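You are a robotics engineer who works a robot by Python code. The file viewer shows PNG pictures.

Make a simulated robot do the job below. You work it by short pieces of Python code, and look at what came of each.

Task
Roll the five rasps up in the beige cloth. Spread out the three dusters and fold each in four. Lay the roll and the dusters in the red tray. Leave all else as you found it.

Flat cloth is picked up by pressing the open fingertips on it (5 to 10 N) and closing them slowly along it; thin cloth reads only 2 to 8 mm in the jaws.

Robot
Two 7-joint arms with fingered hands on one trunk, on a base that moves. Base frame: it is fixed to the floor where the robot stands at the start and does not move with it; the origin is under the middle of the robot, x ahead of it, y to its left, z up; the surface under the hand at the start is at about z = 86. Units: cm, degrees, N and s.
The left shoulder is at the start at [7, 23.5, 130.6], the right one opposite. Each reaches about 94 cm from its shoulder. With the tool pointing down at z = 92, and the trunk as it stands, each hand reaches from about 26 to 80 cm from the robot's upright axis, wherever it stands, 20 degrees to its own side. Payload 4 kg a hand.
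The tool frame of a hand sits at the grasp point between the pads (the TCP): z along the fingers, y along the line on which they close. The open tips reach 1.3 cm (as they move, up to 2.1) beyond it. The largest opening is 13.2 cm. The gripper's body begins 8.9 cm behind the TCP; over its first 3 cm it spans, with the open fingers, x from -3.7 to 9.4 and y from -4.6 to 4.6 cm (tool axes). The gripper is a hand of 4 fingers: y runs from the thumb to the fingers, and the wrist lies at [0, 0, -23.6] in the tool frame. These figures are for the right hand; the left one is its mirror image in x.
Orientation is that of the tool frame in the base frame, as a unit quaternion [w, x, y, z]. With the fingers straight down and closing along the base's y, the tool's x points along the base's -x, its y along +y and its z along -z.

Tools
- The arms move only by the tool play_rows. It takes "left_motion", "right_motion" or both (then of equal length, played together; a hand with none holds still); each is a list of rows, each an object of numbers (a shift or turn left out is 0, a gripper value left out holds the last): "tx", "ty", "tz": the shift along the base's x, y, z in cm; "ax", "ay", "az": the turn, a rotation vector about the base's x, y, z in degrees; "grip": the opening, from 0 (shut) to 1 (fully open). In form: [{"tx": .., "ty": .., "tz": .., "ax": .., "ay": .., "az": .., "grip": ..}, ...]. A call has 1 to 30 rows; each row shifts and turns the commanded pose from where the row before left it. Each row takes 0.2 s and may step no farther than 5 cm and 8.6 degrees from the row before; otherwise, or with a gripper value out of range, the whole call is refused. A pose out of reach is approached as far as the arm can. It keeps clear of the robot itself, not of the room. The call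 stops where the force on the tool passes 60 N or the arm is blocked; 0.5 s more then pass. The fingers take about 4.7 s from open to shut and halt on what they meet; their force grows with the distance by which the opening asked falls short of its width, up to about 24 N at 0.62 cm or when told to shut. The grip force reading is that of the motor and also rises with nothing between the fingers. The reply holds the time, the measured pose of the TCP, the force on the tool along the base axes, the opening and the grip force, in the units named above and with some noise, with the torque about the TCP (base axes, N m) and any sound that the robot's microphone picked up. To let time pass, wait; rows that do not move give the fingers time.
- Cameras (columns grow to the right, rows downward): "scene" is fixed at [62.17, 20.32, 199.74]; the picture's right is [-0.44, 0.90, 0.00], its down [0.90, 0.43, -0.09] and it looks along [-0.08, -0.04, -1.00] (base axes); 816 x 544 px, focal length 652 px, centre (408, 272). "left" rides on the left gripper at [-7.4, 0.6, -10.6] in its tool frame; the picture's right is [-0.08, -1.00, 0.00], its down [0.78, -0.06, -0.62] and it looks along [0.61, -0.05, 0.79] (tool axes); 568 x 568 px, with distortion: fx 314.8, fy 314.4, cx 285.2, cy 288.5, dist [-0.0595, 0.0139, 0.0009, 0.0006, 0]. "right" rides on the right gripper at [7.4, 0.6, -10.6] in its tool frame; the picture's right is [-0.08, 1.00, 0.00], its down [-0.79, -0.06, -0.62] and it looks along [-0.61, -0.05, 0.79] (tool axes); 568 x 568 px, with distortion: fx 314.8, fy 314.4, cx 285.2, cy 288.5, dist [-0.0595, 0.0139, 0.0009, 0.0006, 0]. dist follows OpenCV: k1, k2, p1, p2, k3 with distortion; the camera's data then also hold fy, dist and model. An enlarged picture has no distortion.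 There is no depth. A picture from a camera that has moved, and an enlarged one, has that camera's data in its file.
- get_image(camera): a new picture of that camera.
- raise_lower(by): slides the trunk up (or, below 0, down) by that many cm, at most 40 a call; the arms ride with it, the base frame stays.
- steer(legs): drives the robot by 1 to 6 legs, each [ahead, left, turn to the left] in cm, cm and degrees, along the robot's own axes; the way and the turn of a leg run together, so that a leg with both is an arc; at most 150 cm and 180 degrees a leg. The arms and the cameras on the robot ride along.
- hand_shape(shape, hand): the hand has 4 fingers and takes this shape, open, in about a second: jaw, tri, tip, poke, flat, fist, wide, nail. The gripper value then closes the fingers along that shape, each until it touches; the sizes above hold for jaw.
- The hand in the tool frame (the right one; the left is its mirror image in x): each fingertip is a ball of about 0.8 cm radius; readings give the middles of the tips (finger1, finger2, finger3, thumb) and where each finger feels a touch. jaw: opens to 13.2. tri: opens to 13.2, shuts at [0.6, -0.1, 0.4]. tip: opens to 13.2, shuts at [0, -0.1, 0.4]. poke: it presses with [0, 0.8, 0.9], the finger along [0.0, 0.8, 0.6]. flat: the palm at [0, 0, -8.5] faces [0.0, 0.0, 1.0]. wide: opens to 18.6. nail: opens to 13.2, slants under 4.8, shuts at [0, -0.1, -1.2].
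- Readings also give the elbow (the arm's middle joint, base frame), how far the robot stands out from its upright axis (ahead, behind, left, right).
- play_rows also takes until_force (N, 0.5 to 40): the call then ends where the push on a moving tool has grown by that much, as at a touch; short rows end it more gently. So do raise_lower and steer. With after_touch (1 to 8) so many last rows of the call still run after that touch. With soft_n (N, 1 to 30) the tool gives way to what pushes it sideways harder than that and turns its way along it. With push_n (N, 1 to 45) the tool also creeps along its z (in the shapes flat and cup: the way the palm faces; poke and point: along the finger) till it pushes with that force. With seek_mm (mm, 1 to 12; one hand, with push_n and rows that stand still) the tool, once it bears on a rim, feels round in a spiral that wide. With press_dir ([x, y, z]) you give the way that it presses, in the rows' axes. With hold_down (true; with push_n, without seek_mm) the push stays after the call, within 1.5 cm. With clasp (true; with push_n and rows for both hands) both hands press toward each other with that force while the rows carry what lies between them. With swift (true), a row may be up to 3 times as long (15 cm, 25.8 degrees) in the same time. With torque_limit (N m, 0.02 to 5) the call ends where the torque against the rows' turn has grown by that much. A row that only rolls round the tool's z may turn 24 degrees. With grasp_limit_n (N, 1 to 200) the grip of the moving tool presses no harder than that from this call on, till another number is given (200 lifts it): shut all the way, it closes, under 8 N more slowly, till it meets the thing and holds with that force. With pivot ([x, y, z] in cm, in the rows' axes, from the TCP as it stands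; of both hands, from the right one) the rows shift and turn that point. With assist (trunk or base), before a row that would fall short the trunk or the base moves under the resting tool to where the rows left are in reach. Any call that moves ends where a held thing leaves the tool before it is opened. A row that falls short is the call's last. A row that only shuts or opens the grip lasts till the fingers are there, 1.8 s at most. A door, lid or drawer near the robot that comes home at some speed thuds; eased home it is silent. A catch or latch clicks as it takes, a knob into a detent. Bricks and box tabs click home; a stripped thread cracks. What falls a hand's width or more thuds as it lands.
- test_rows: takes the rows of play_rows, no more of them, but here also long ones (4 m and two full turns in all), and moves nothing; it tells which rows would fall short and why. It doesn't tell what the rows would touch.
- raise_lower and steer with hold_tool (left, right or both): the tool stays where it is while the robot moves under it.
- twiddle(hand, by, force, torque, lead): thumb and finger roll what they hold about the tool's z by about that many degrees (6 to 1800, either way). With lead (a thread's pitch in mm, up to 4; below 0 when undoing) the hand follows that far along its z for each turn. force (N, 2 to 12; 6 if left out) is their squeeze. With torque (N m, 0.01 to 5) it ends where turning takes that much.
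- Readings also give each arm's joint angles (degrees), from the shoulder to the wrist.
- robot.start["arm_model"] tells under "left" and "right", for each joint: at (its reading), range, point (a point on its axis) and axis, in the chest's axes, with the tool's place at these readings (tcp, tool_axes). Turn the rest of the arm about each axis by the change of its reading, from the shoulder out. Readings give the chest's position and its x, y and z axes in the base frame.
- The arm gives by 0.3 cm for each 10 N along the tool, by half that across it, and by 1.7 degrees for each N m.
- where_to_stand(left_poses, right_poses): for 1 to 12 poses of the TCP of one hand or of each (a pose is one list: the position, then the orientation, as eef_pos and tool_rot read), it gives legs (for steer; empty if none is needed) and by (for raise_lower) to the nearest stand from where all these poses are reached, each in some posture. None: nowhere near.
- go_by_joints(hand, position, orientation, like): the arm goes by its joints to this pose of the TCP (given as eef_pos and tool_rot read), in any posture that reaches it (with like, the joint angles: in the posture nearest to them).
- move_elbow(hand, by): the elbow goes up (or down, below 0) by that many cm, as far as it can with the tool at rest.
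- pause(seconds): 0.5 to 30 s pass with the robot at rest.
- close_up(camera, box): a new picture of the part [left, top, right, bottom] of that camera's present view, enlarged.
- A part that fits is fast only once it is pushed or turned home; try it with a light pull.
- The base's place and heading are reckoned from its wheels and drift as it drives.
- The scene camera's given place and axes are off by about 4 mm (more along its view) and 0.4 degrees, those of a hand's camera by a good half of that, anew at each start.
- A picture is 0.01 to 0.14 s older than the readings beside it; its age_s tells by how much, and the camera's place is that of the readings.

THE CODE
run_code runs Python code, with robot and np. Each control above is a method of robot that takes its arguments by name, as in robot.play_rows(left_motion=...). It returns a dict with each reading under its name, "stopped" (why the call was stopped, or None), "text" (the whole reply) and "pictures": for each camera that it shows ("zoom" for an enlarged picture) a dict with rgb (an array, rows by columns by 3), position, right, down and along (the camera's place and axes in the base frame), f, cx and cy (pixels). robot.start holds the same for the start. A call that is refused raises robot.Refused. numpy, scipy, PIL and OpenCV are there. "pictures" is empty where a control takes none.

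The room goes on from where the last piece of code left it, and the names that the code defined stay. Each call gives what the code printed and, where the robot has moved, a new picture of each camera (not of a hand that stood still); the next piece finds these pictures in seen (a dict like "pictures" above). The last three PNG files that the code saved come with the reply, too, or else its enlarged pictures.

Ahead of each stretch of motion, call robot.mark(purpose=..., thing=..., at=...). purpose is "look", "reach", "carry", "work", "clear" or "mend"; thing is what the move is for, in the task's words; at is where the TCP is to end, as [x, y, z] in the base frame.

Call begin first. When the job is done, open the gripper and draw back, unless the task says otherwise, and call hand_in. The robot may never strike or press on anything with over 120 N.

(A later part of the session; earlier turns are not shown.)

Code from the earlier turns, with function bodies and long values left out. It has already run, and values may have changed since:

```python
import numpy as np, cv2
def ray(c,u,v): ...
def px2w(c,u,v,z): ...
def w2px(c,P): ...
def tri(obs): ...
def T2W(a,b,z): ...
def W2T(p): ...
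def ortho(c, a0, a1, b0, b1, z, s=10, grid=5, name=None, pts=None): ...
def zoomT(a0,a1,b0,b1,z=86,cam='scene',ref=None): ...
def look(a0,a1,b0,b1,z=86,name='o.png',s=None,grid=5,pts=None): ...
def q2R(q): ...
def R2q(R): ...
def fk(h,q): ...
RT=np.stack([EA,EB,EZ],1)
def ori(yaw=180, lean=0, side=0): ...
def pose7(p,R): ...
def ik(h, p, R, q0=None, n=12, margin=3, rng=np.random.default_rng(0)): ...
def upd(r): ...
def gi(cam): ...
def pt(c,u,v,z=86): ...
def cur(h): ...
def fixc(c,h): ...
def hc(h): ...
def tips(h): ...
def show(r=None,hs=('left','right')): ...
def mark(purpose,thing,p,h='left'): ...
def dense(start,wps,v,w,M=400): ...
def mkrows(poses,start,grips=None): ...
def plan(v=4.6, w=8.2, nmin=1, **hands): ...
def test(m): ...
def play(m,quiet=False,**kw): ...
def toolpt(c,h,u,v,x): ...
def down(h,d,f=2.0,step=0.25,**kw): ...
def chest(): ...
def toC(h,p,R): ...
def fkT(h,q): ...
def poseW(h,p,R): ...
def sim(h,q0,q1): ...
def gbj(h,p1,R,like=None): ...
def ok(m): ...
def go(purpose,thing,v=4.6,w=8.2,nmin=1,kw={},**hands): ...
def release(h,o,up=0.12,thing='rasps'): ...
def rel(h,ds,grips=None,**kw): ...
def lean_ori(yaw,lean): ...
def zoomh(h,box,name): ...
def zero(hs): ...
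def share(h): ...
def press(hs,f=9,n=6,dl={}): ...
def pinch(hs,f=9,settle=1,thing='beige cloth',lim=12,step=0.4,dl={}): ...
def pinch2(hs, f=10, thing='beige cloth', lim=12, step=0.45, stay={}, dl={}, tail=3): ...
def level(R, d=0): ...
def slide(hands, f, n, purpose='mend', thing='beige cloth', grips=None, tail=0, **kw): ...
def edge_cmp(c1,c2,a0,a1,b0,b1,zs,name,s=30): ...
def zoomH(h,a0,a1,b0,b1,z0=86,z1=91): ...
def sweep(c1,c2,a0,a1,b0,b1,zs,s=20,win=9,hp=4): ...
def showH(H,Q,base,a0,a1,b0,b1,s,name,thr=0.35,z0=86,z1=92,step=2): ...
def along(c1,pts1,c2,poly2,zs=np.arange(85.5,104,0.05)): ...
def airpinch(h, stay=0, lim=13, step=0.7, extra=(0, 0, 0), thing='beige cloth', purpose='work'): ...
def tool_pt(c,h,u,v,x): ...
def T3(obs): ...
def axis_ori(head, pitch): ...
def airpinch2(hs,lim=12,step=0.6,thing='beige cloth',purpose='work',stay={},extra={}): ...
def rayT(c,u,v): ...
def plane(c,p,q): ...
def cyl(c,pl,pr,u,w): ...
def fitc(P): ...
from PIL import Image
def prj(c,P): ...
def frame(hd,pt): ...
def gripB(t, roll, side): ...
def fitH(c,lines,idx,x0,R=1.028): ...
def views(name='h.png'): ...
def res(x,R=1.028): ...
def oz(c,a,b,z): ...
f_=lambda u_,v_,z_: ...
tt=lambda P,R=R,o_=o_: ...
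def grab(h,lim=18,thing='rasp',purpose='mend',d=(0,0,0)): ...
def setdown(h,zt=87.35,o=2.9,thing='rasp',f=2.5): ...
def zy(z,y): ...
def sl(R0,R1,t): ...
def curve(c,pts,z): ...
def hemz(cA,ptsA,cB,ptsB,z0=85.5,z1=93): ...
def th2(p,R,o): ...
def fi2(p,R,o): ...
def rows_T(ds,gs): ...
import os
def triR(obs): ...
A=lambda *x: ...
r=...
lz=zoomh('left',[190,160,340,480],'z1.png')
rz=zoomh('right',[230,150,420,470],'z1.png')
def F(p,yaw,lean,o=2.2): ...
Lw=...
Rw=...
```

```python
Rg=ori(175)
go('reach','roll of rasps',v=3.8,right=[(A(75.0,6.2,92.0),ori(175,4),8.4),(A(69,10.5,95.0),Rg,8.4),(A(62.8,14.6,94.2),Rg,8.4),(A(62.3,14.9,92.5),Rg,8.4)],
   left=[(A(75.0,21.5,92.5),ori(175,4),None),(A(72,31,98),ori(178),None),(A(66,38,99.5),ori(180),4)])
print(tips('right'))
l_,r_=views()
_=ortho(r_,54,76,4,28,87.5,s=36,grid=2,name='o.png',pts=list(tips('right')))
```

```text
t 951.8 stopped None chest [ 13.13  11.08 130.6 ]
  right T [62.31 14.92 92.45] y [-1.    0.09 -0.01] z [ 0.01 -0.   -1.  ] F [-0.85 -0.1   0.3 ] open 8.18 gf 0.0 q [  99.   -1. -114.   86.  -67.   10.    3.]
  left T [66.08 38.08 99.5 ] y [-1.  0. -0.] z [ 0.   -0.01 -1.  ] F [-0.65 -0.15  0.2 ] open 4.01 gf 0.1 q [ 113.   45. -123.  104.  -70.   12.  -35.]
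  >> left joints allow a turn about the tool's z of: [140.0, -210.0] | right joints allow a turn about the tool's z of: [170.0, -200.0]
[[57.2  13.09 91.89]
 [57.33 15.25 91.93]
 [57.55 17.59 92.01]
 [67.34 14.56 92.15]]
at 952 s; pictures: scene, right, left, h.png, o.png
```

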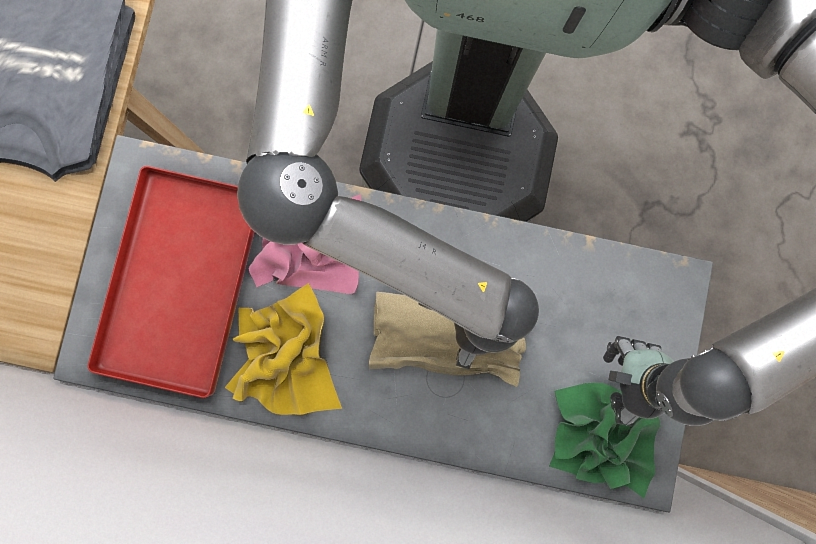

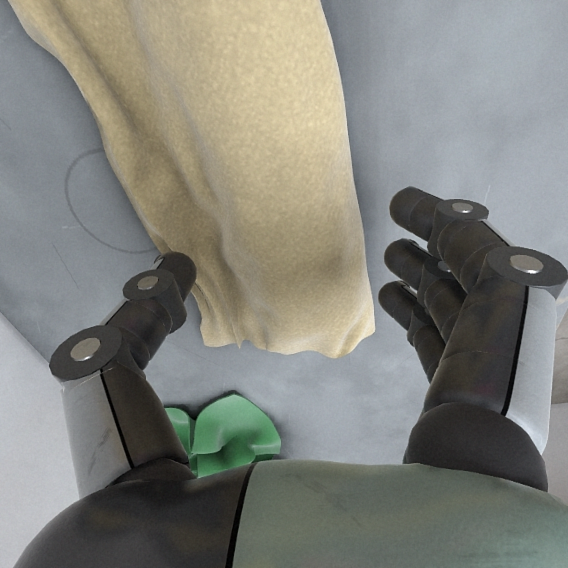

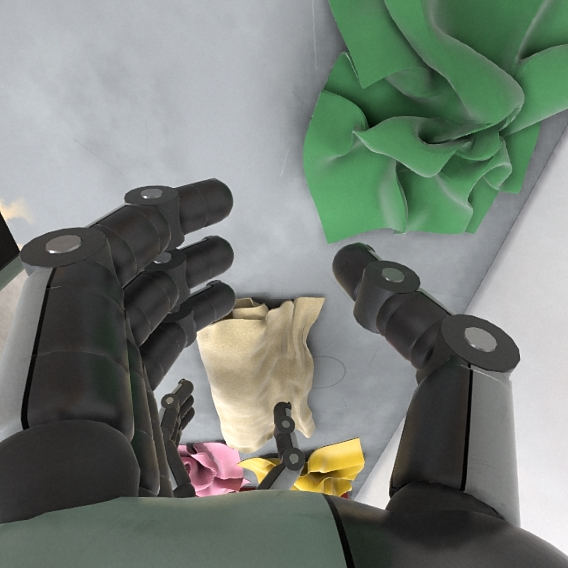

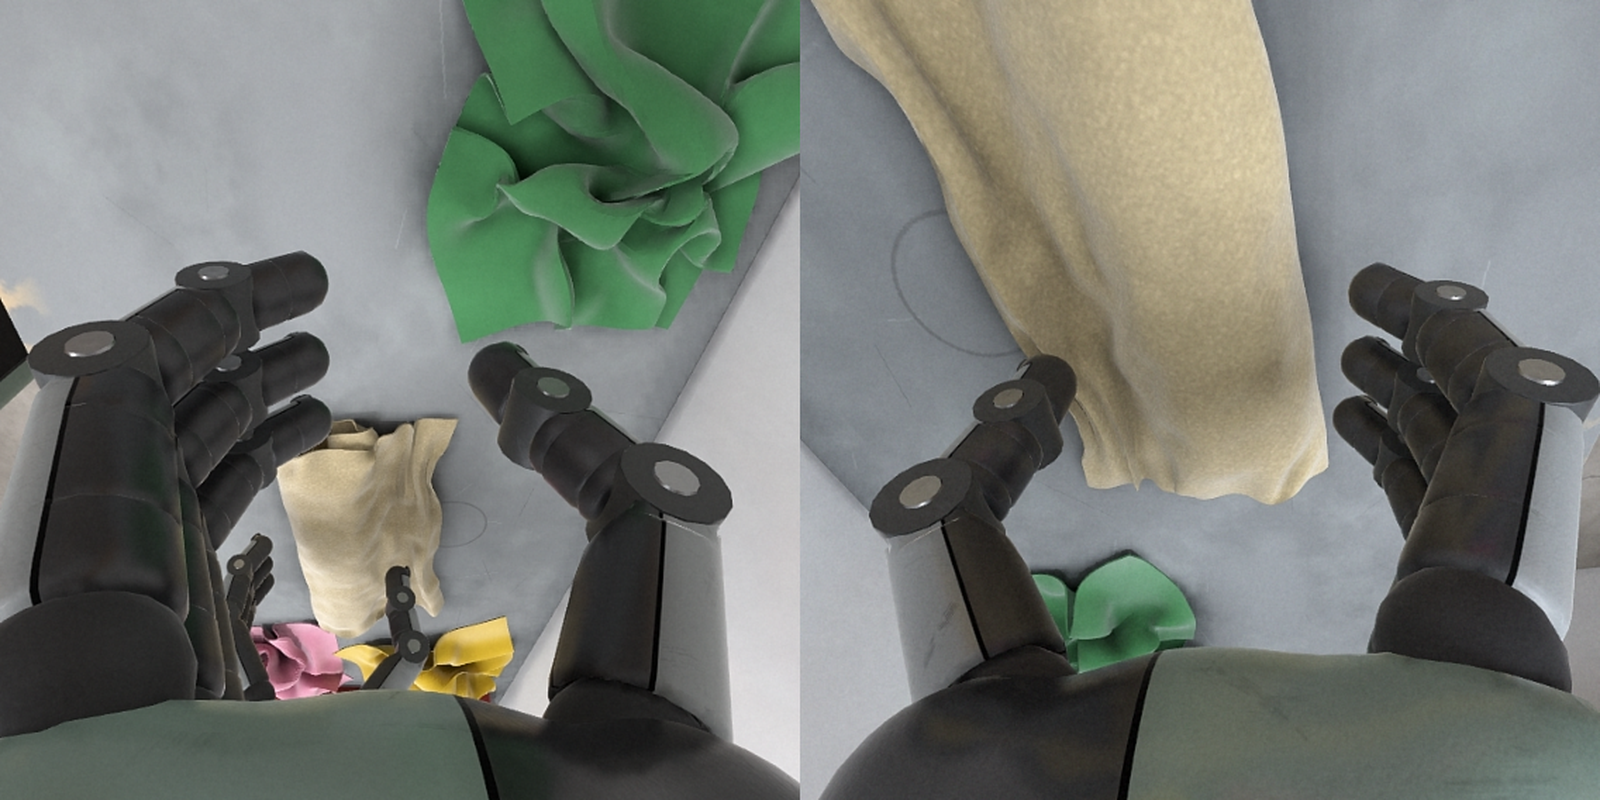

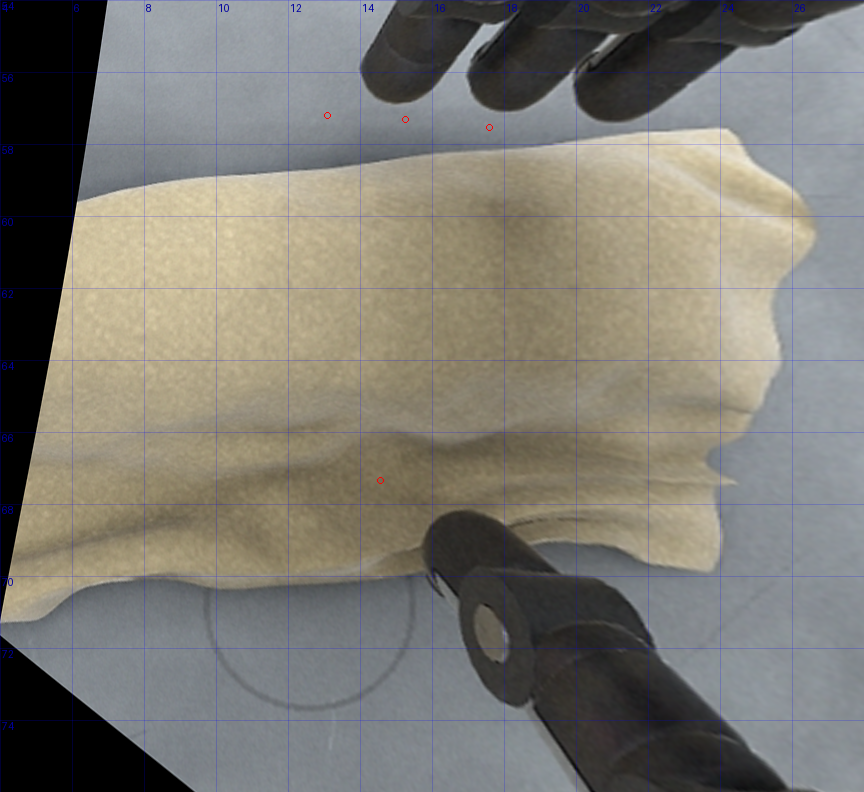

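```python
go('reach','roll of rasps',v=2.0,right=[(A(62.2,14.9,88.3),Rg,None)])
zero(['right']);down('right',0.75,f=2.0,step=0.25)
print(tips('right'))
mark('work','roll of rasps',cur('right')[0],'right')
rows=[{'grip':g/13.2} for g in (7.7,7.2,6.7,6.2)]
r=upd(robot.play_rows(right_motion=rows+[{'tz':0}]*2,grasp_limit_n=13));show(r,['right']);print(r['right_fingertips'])
print({k:v for k,v in r.items() if 'touch' in k})
l_,r_=views()
```

```text
t 953.6 stopped None chest [ 13.12  11.11 130.6 ]
  right T [62.16 14.92 88.32] y [-1.    0.09  0.  ] z [-0.  0. -1.] F [-0.29  0.07  1.1 ] open 8.18 gf 0.0 q [  94.   -2. -116.   83.  -64.    7.    1.]
  >> right joints allow a turn about the tool's z of: [180.0, -190.0]
t 954.5 stopped None chest [ 13.12  11.11 130.6 ]
  right T [62.19 14.87 87.65] y [-1.    0.09  0.  ] z [-0.  0. -1.] F [-0.44 -0.1   0.8 ] open 8.18 gf 0.1 q [  94.   -2. -116.   83.  -64.    7.    1.]
  >> right joints allow a turn about the tool's z of: [180.0, -190.0]
[[57.08 13.04 87.14]
 [57.21 15.21 87.18]
 [57.44 17.55 87.27]
 [67.22 14.51 87.3 ]]
t 956.5 stopped None chest [ 13.09  11.1  130.6 ]
  right T [62.11 14.88 87.6 ] y [-1.    0.09  0.  ] z [-0.  0. -1.] F [-1.79 -0.18  1.6 ] open 6.22 gf 0.1 q [  94.   -2. -116.   83.  -64.    7.    1.]
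  >> left_mean force: [-0.65, -0.2, 0.2] | right_mean force: [-0.94, -0.54, 1.0] | right joints allow a turn about the tool's z of: [180.0, -190.0]
[[2.29, 3.93, 0.46], [-0.04, 3.88, 0.49], [-2.31, 4.03, 0.46], [-0.06, -4.09, 0.28]]
{}
at 957 s; pictures: scene, right, h.png
```

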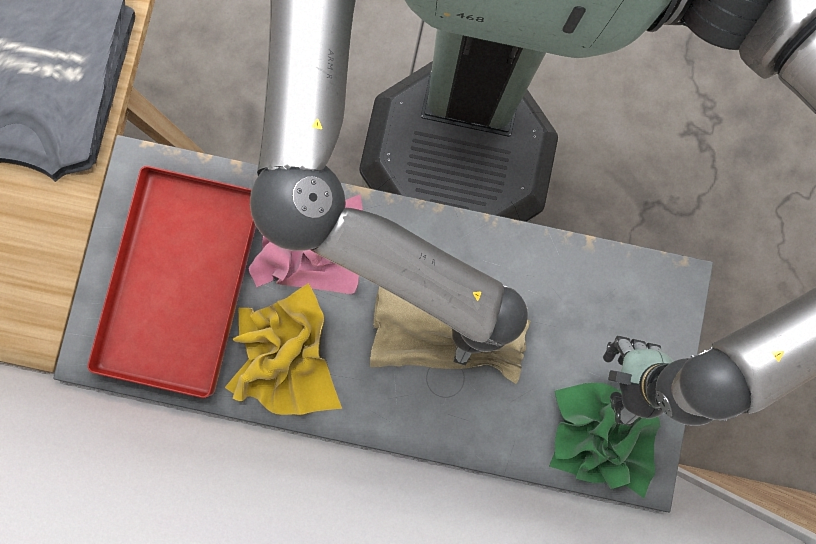

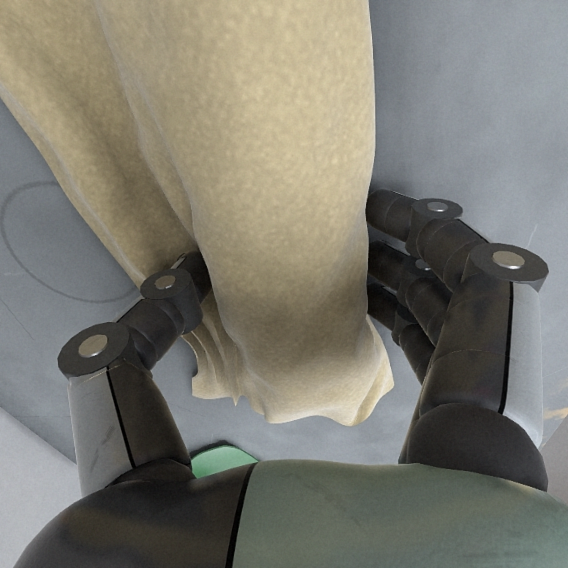

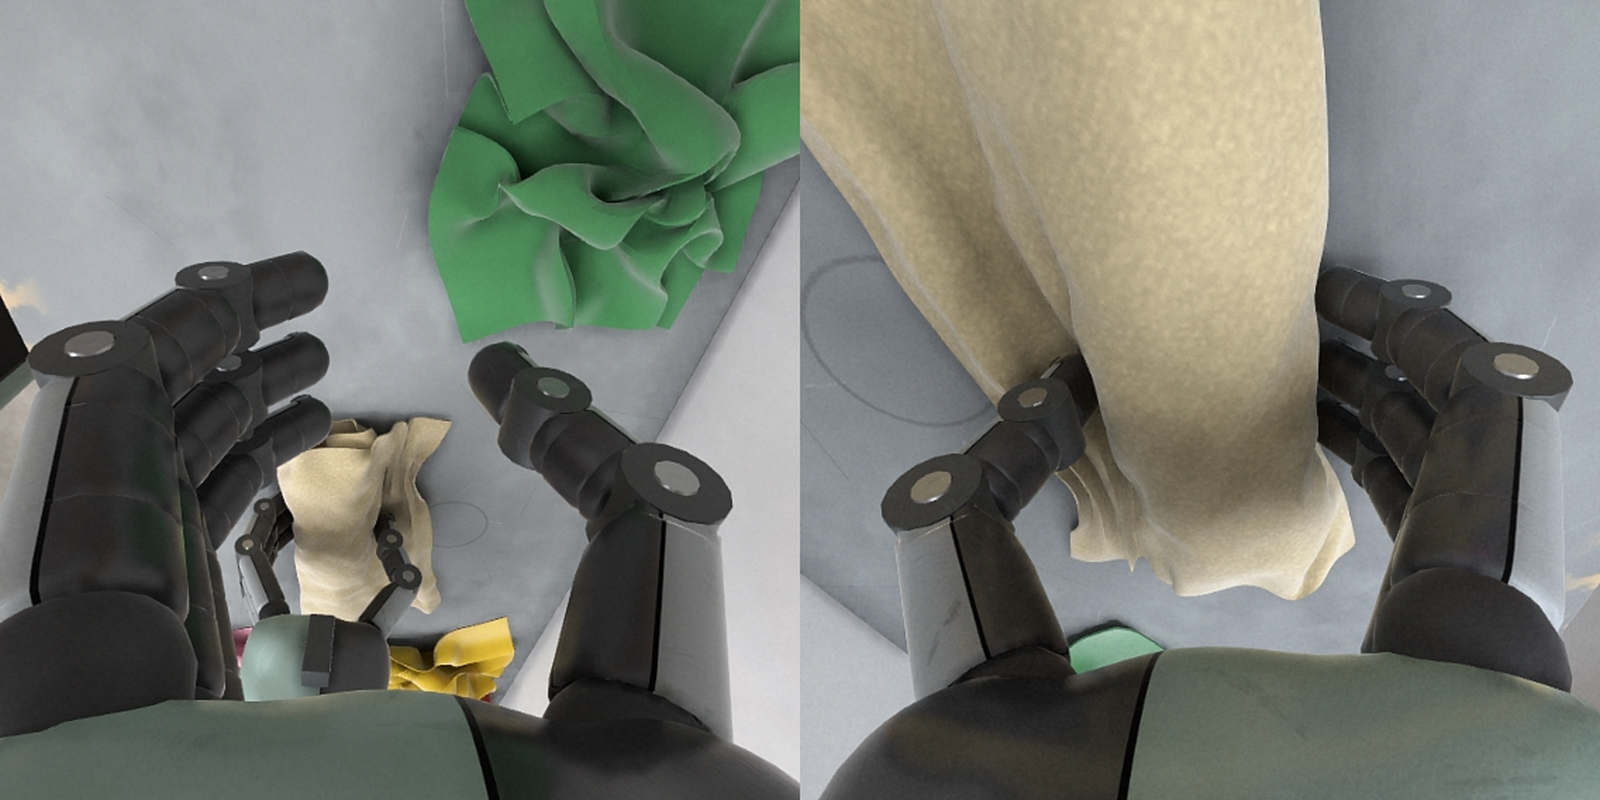

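```python
mark('work','roll of rasps',cur('right')[0],'right')
r=upd(robot.play_rows(right_motion=[{'tz':-0.12,'grip':5.7/13.2},{'grip':5.2/13.2},{'grip':0},{'grip':0},{'grip':0}],grasp_limit_n=13));show(r,['right']);print(r['right_fingertips'])
print(r['text'][-900:])
l_,r_=views()
```

```text
t 957.6 stopped None chest [ 13.11  11.1  130.6 ]
  right T [62.12 14.88 87.53] y [-1.    0.09  0.01] z [-0.01  0.   -1.  ] F [-1.53  0.06  1.4 ] open 5.7 gf 13.3 q [  94.   -2. -116.   83.  -64.    7.    1.]
  >> left_mean force: [-0.63, -0.27, 0.21] | right_mean force: [-1.61, -0.21, 1.14] | right joints allow a turn about the tool's z of: [180.0, -190.0]
[[2.28, 3.56, 0.57], [0.0, 3.66, 0.43], [-2.3, 3.74, 0.52], [0.13, -3.68, 0.26]]
.83, 0.52], [0.08, -3.02, 0.29]]
left_joint angles: [113.2, 45.4, -122.8, 103.6, -70.5, 11.6, -34.7]
left_elbow: [29.5, 66.3, 139.39]
right_eef_pos: [56.24, 30.87, 87.88]
right_tool_rot: [0.001, 0.758, -0.652, -0.003]
right_force: [-1.5, -0.3, 1.4]
right_mean force: [-1.61, -0.21, 1.14]
right_wrist_torque: [0.05, -0.08, 0.02]
right_opening: 5.7
right_grasp_force: 13.3
right_shape: jaw
right_fingertips: [[2.28, 3.56, 0.57], [0.0, 3.66, 0.43], [-2.3, 3.74, 0.52], [0.13, -3.68, 0.26]]
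right_joint angles: [93.6, -2.3, -116.5, 82.7, -63.6, 6.9, 1.0]
right_elbow: [54.7, 4.72, 131.38]
right joints allow a turn about the tool's z of: [180.0, -190.0]
trunk travel left (down, up): [-78.6, 15.4]
robot x, y, heading: [9.82, 13.62, 13.6]
stands out: [60.0, 29.0, 55.0, 30.0]
chest position: [10.13, 13.87, 130.6]
chest axes: [[0.9709, 0.2396, -0.0039], [-0.2396, 0.9709, -0.0015], [0.0034, 0.0024, 1.0]]
at 958 s; pictures: scene, right, h.png
```

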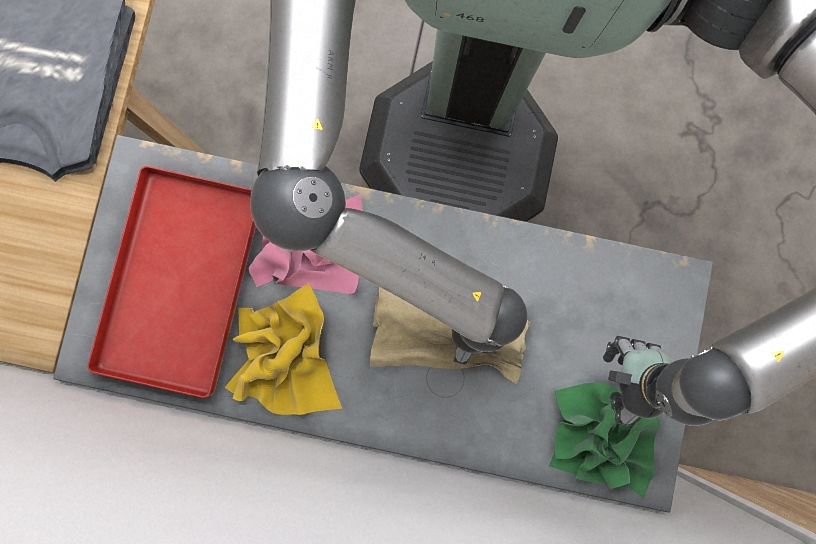

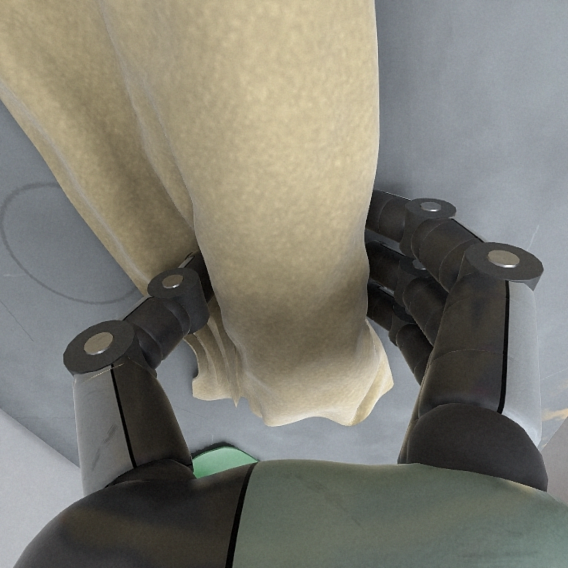

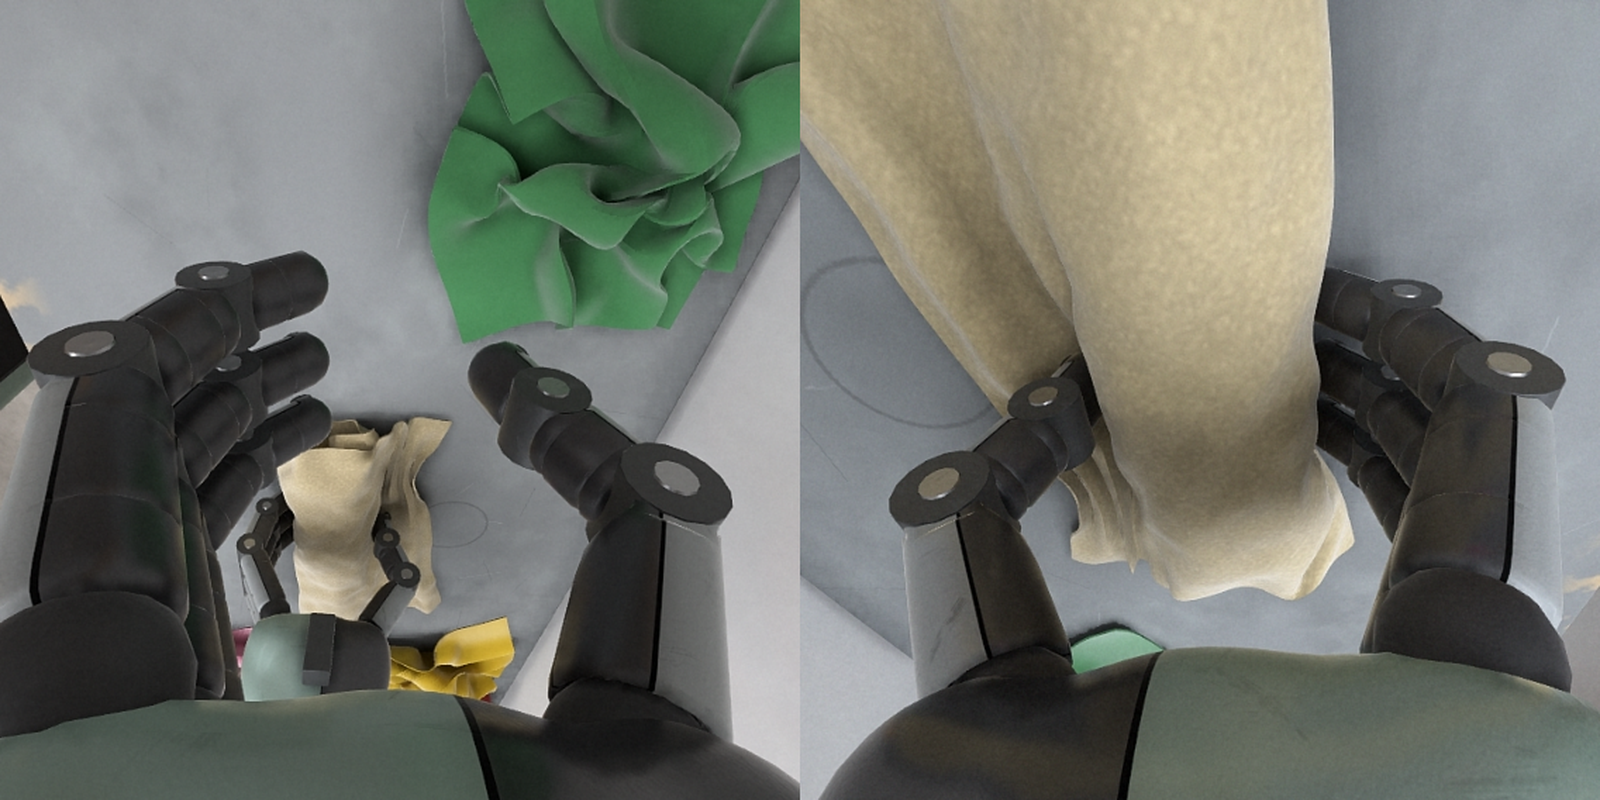

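```python
mark('work','roll of rasps',cur('right')[0]+[0,0,1.5],'right')
r=rel('right',[(0,0,0.3),(0,0,0.4),(0,0,0.4),(0,0,0.4),(0,0,0),(0,0,0),(0,0,0)])
print(r['right_wrist_torque'],r['right_fingertips'])
l_,r_=views()
lz=zoomh('left',[150,270,370,490],'z.png')
```

```text
t 959.6 stopped None chest [ 13.15  11.11 130.6 ]
  right T [62.15 14.9  88.99] y [-1.    0.09  0.  ] z [-0.  0. -1.] F [-0.44 -0.1  -3.  ] open 5.7 gf 12.7 q [  95.   -2. -115.   84.  -65.    8.    2.]
  >> left_mean force: [-0.61, -0.25, 0.23] | right_mean force: [-0.38, -0.07, -2.96] | right joints allow a turn about the tool's z of: [180.0, -190.0]
[0.02, -0.07, -0.01] [[2.28, 3.56, 0.57], [0.0, 3.66, 0.43], [-2.3, 3.74, 0.52], [0.13, -3.68, 0.26]]
at 960 s; pictures: scene, right, h.png, z.png
```

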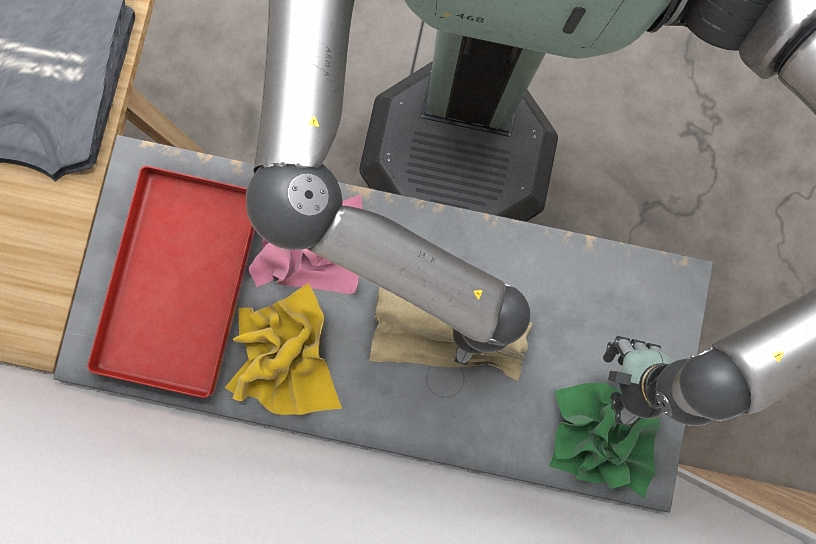

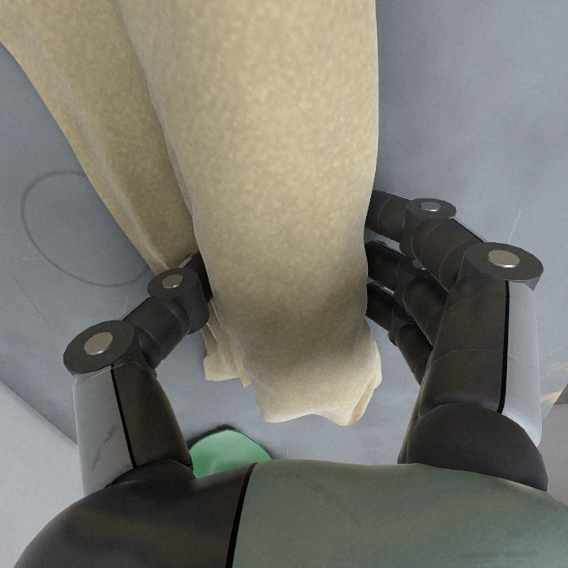

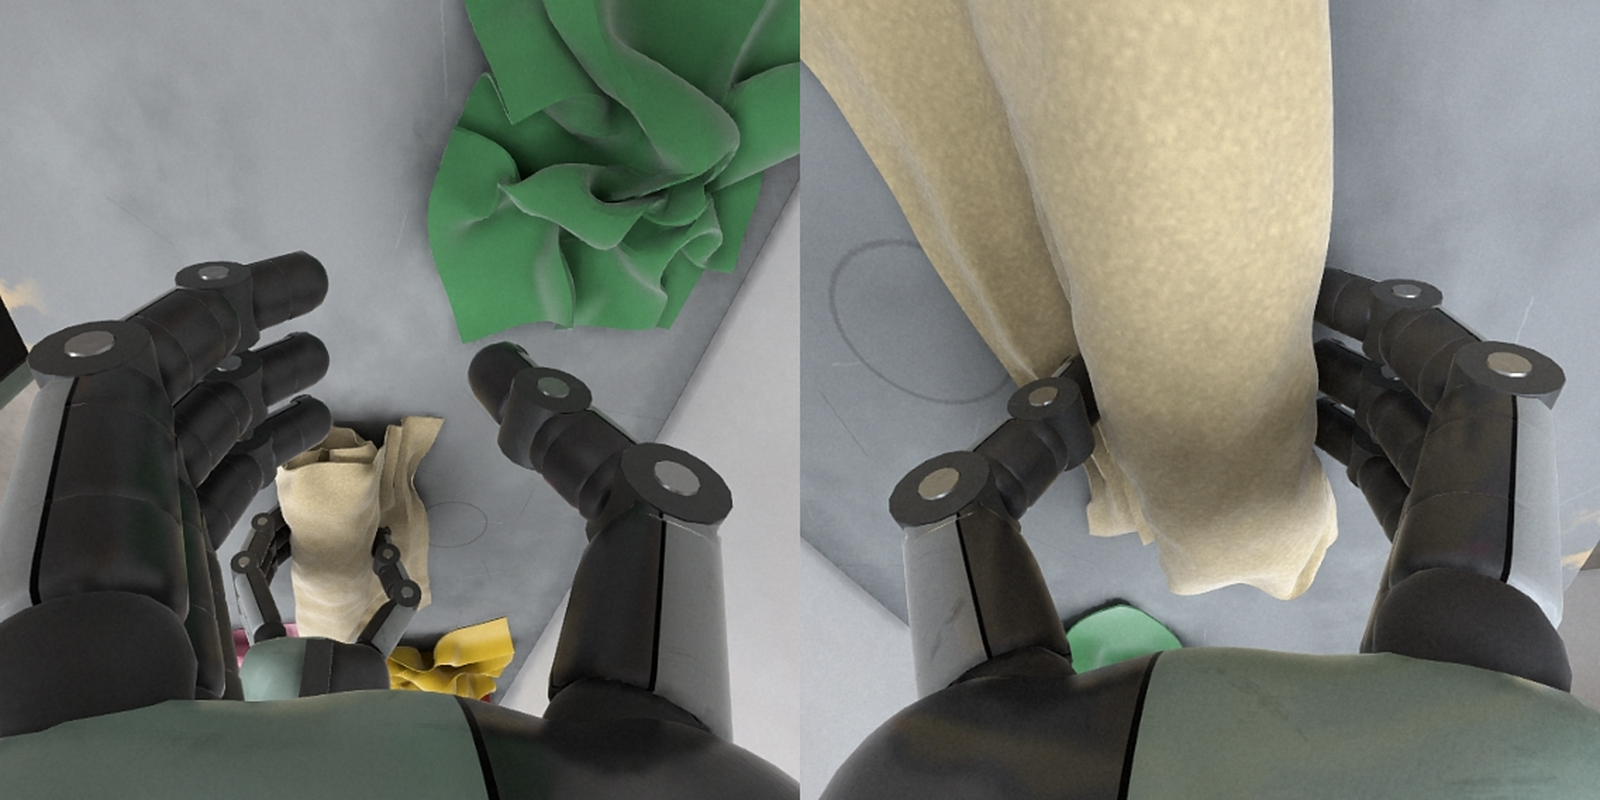

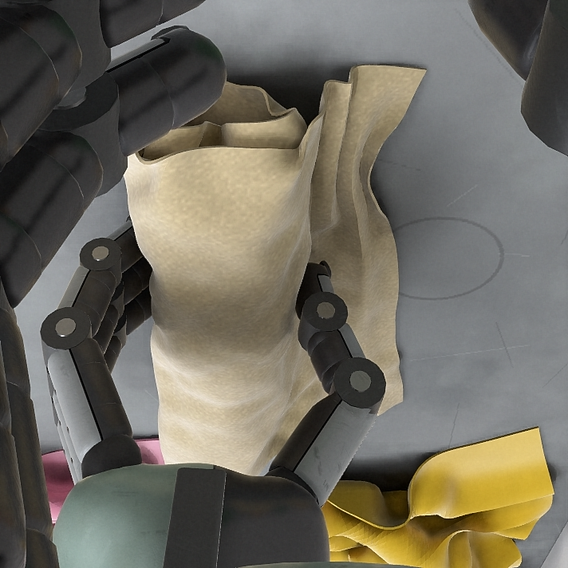

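```python
m=plan(v=2,right=[(A(63,14.9,93),Rg,None),(A(65.5,14.9,96.3),Rg,None),(A(71,14.9,93),ori(178),None),(A(77.5,14.9,87.7),ori(180),None)])
print(len(m['right_motion']),ok(m))
go('work','roll of rasps',v=1.5,right=[(A(62.8,14.9,93),Rg,None),(A(65.0,14.9,96.3),ori(177),None)])
l_,r_=views()
lz=zoomh('left',[150,270,370,490],'z.png')
```

```text
14 True
t 961.7 stopped None chest [ 13.16  11.11 130.65]
  right T [65.03 14.89 96.34] y [-1.    0.06  0.  ] z [-0.   -0.01 -1.  ] F [-0.55 -0.59 -2.8 ] open 5.7 gf 12.8 q [ 103.   -2. -113.   81.  -69.   16.   -3.]
  >> right joints allow a turn about the tool's z of: [180.0, -190.0]
at 963 s; pictures: scene, right, h.png, z.png
```

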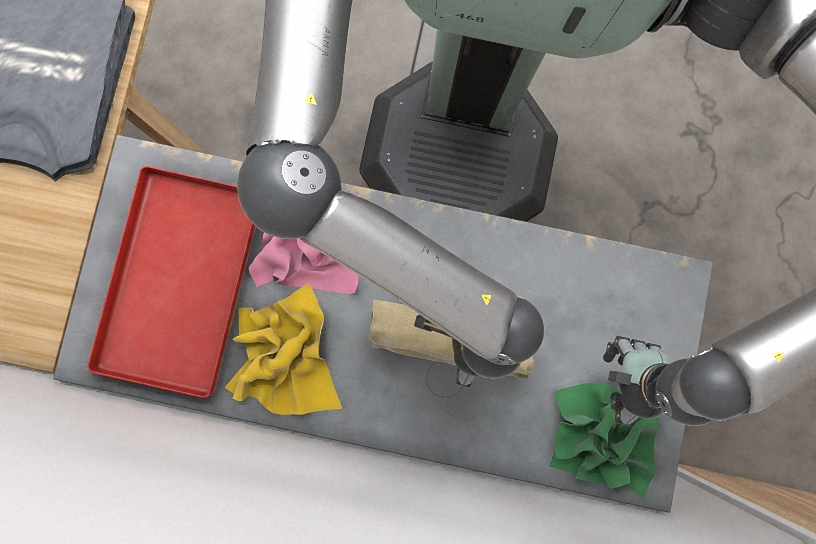

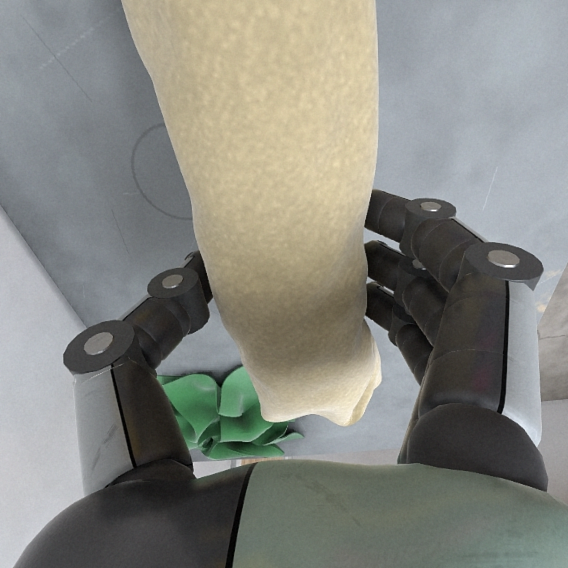

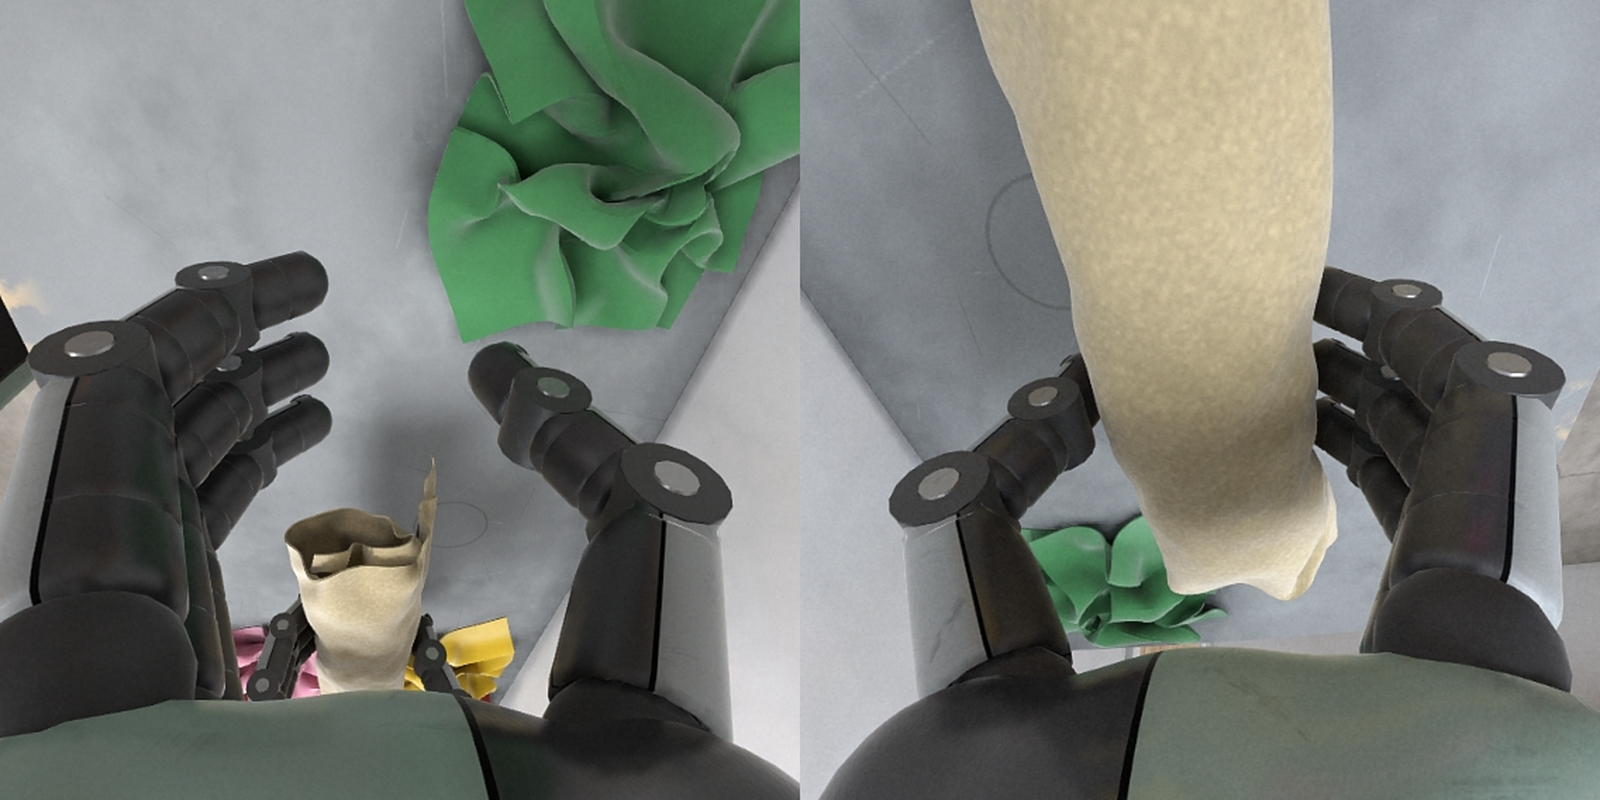

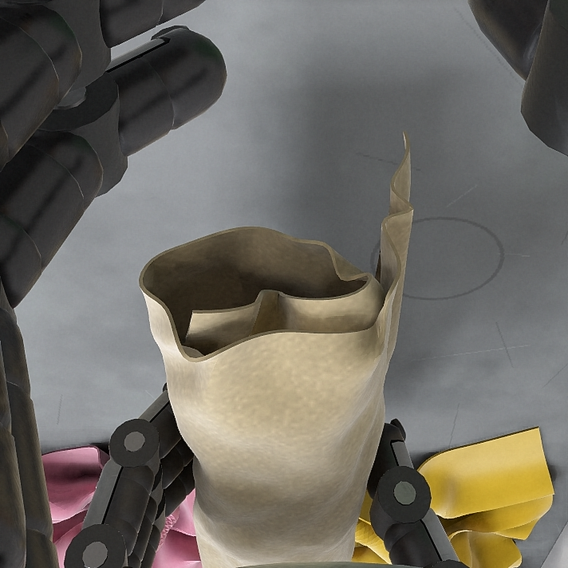

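```python
def atb(c,u,v,b):
    o,d=ray(c,u,v);o=W2T(o);d=RT.T@d;return np.round(o+d*(b-o[1])/d[1],2)
for n,(u,v) in dict(tip=(404,131),bot=(255,227),top=(270,338),near=(140,280),far=(382,300)).items(): print(n,atb(lz,u,v,24.6))
c,o=look(55,80,-6,28,z=96,name='o.png',grid=2)
```

```text
tip [69.09 24.6  88.55]
bot [63.9  24.6  93.39]
top [64.69 24.6  97.35]
near [60.62 24.6  95.58]
far [67.99 24.6  95.94]
at 963 s; pictures: o.png
```

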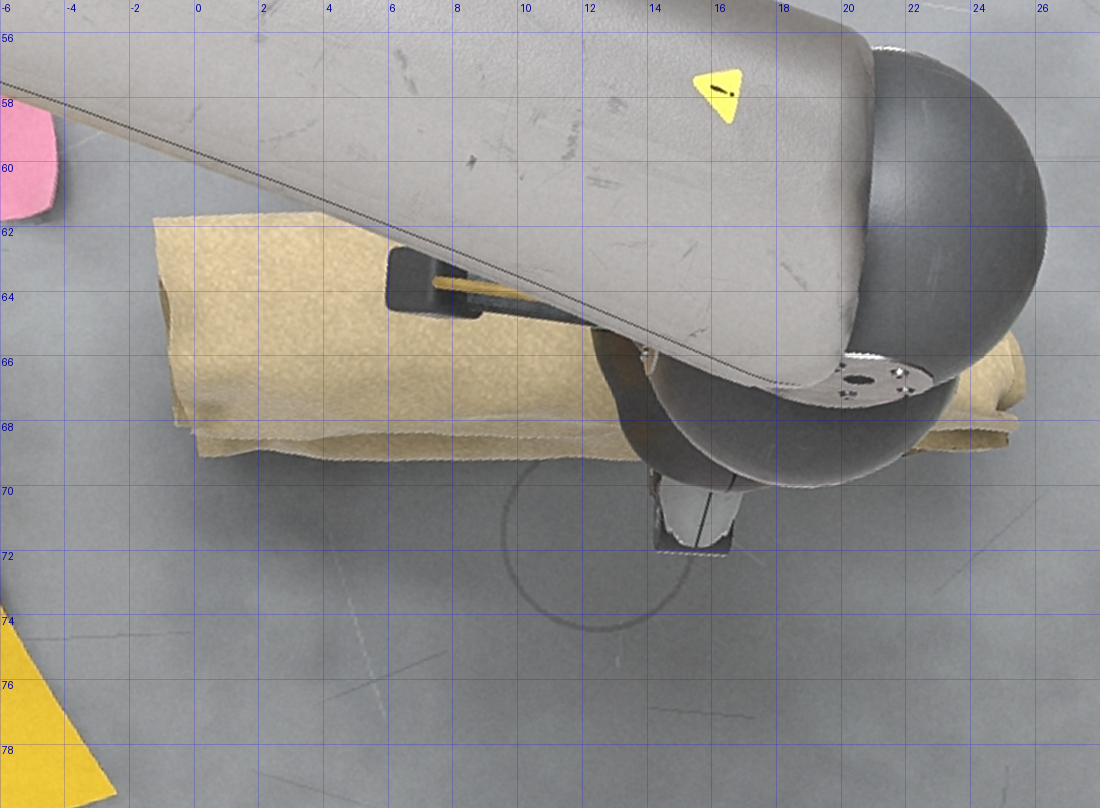

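```python
go('work','roll of rasps',v=1.6,right=[(A(66.3,14.9,94.8),ori(178,-9),None),(A(70,14.9,93.2),ori(179,-10),None),(A(72.5,14.9,91.8),ori(180,-7),None)])
lz=zoomh('left',[230,250,450,470],'z.png')
```

```text
t 965.5 stopped None chest [ 13.19  11.13 130.65]
  right T [72.47 14.93 91.73] y [-0.99 -0.    0.12] z [-0.12 -0.   -0.99] F [-0.95 -0.08 -2.4 ] open 5.7 gf 12.6 q [  95.  -16. -128.   44.  -67.   37.  -26.]
  >> right joints allow a turn about the tool's z of: [220.0, -170.0]
at 966 s; pictures: scene, right, z.png
```

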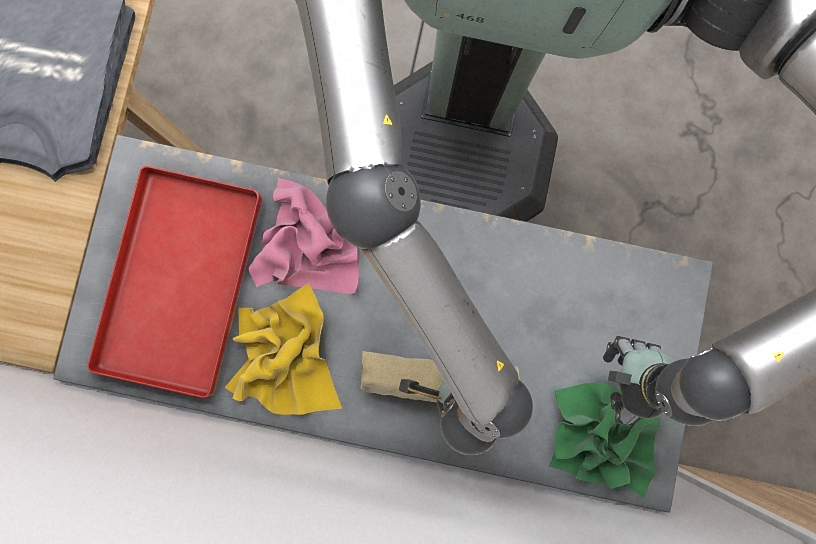

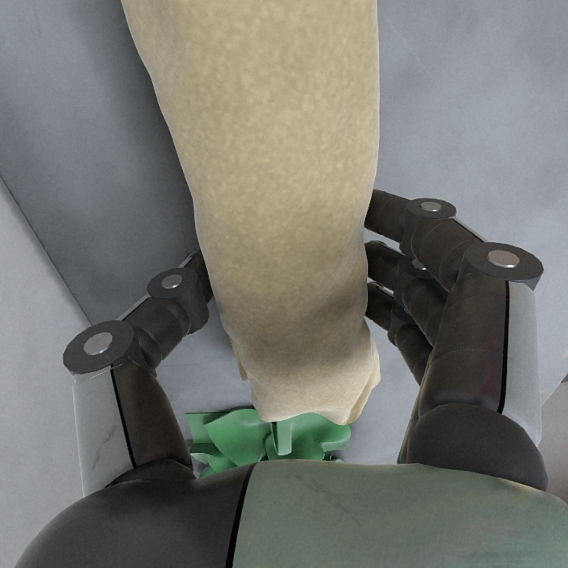

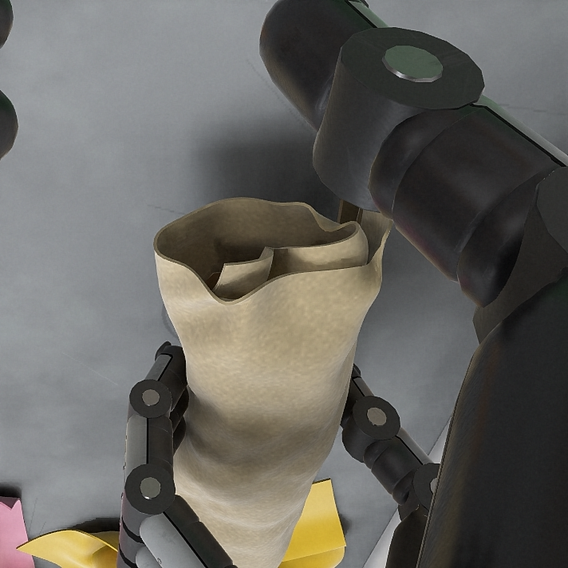

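```python
go('work','roll of rasps',v=1.5,right=[(A(75.3,14.9,89.8),ori(180,-2),None),(A(77.4,14.9,88.15),ori(180,0.5),None)])
r=down('right',0.6,f=2.8,step=0.15)
print(r['right_force'],r['right_opening'])
l_,r_=views()
lz=zoomh('left',[280,230,480,430],'z.png')
```

```text
t 967.5 stopped None chest [ 13.19  11.13 130.65]
  right T [77.4  14.9  88.19] y [-1.   -0.   -0.01] z [ 0.01  0.01 -1.  ] F [-1.09 -0.25 -2.3 ] open 5.7 gf 13.3 q [  89.  -21. -137.   30.  -60.   38.  -27.]
  >> right joints allow a turn about the tool's z of: [200.0, -160.0]
t 968.7 stopped None chest [ 13.17  11.14 130.65]
  right T [77.42 14.93 87.65] y [-1.   -0.   -0.01] z [ 0.01  0.01 -1.  ] F [ 0.   -0.41 -0.4 ] open 5.7 gf 12.8 q [  88.  -21. -138.   30.  -59.   38.  -27.]
  >> right joints allow a turn about the tool's z of: [200.0, -150.0]
[0.1, -0.4, -0.4] 5.7
at 970 s; pictures: scene, right, h.png, z.png
```

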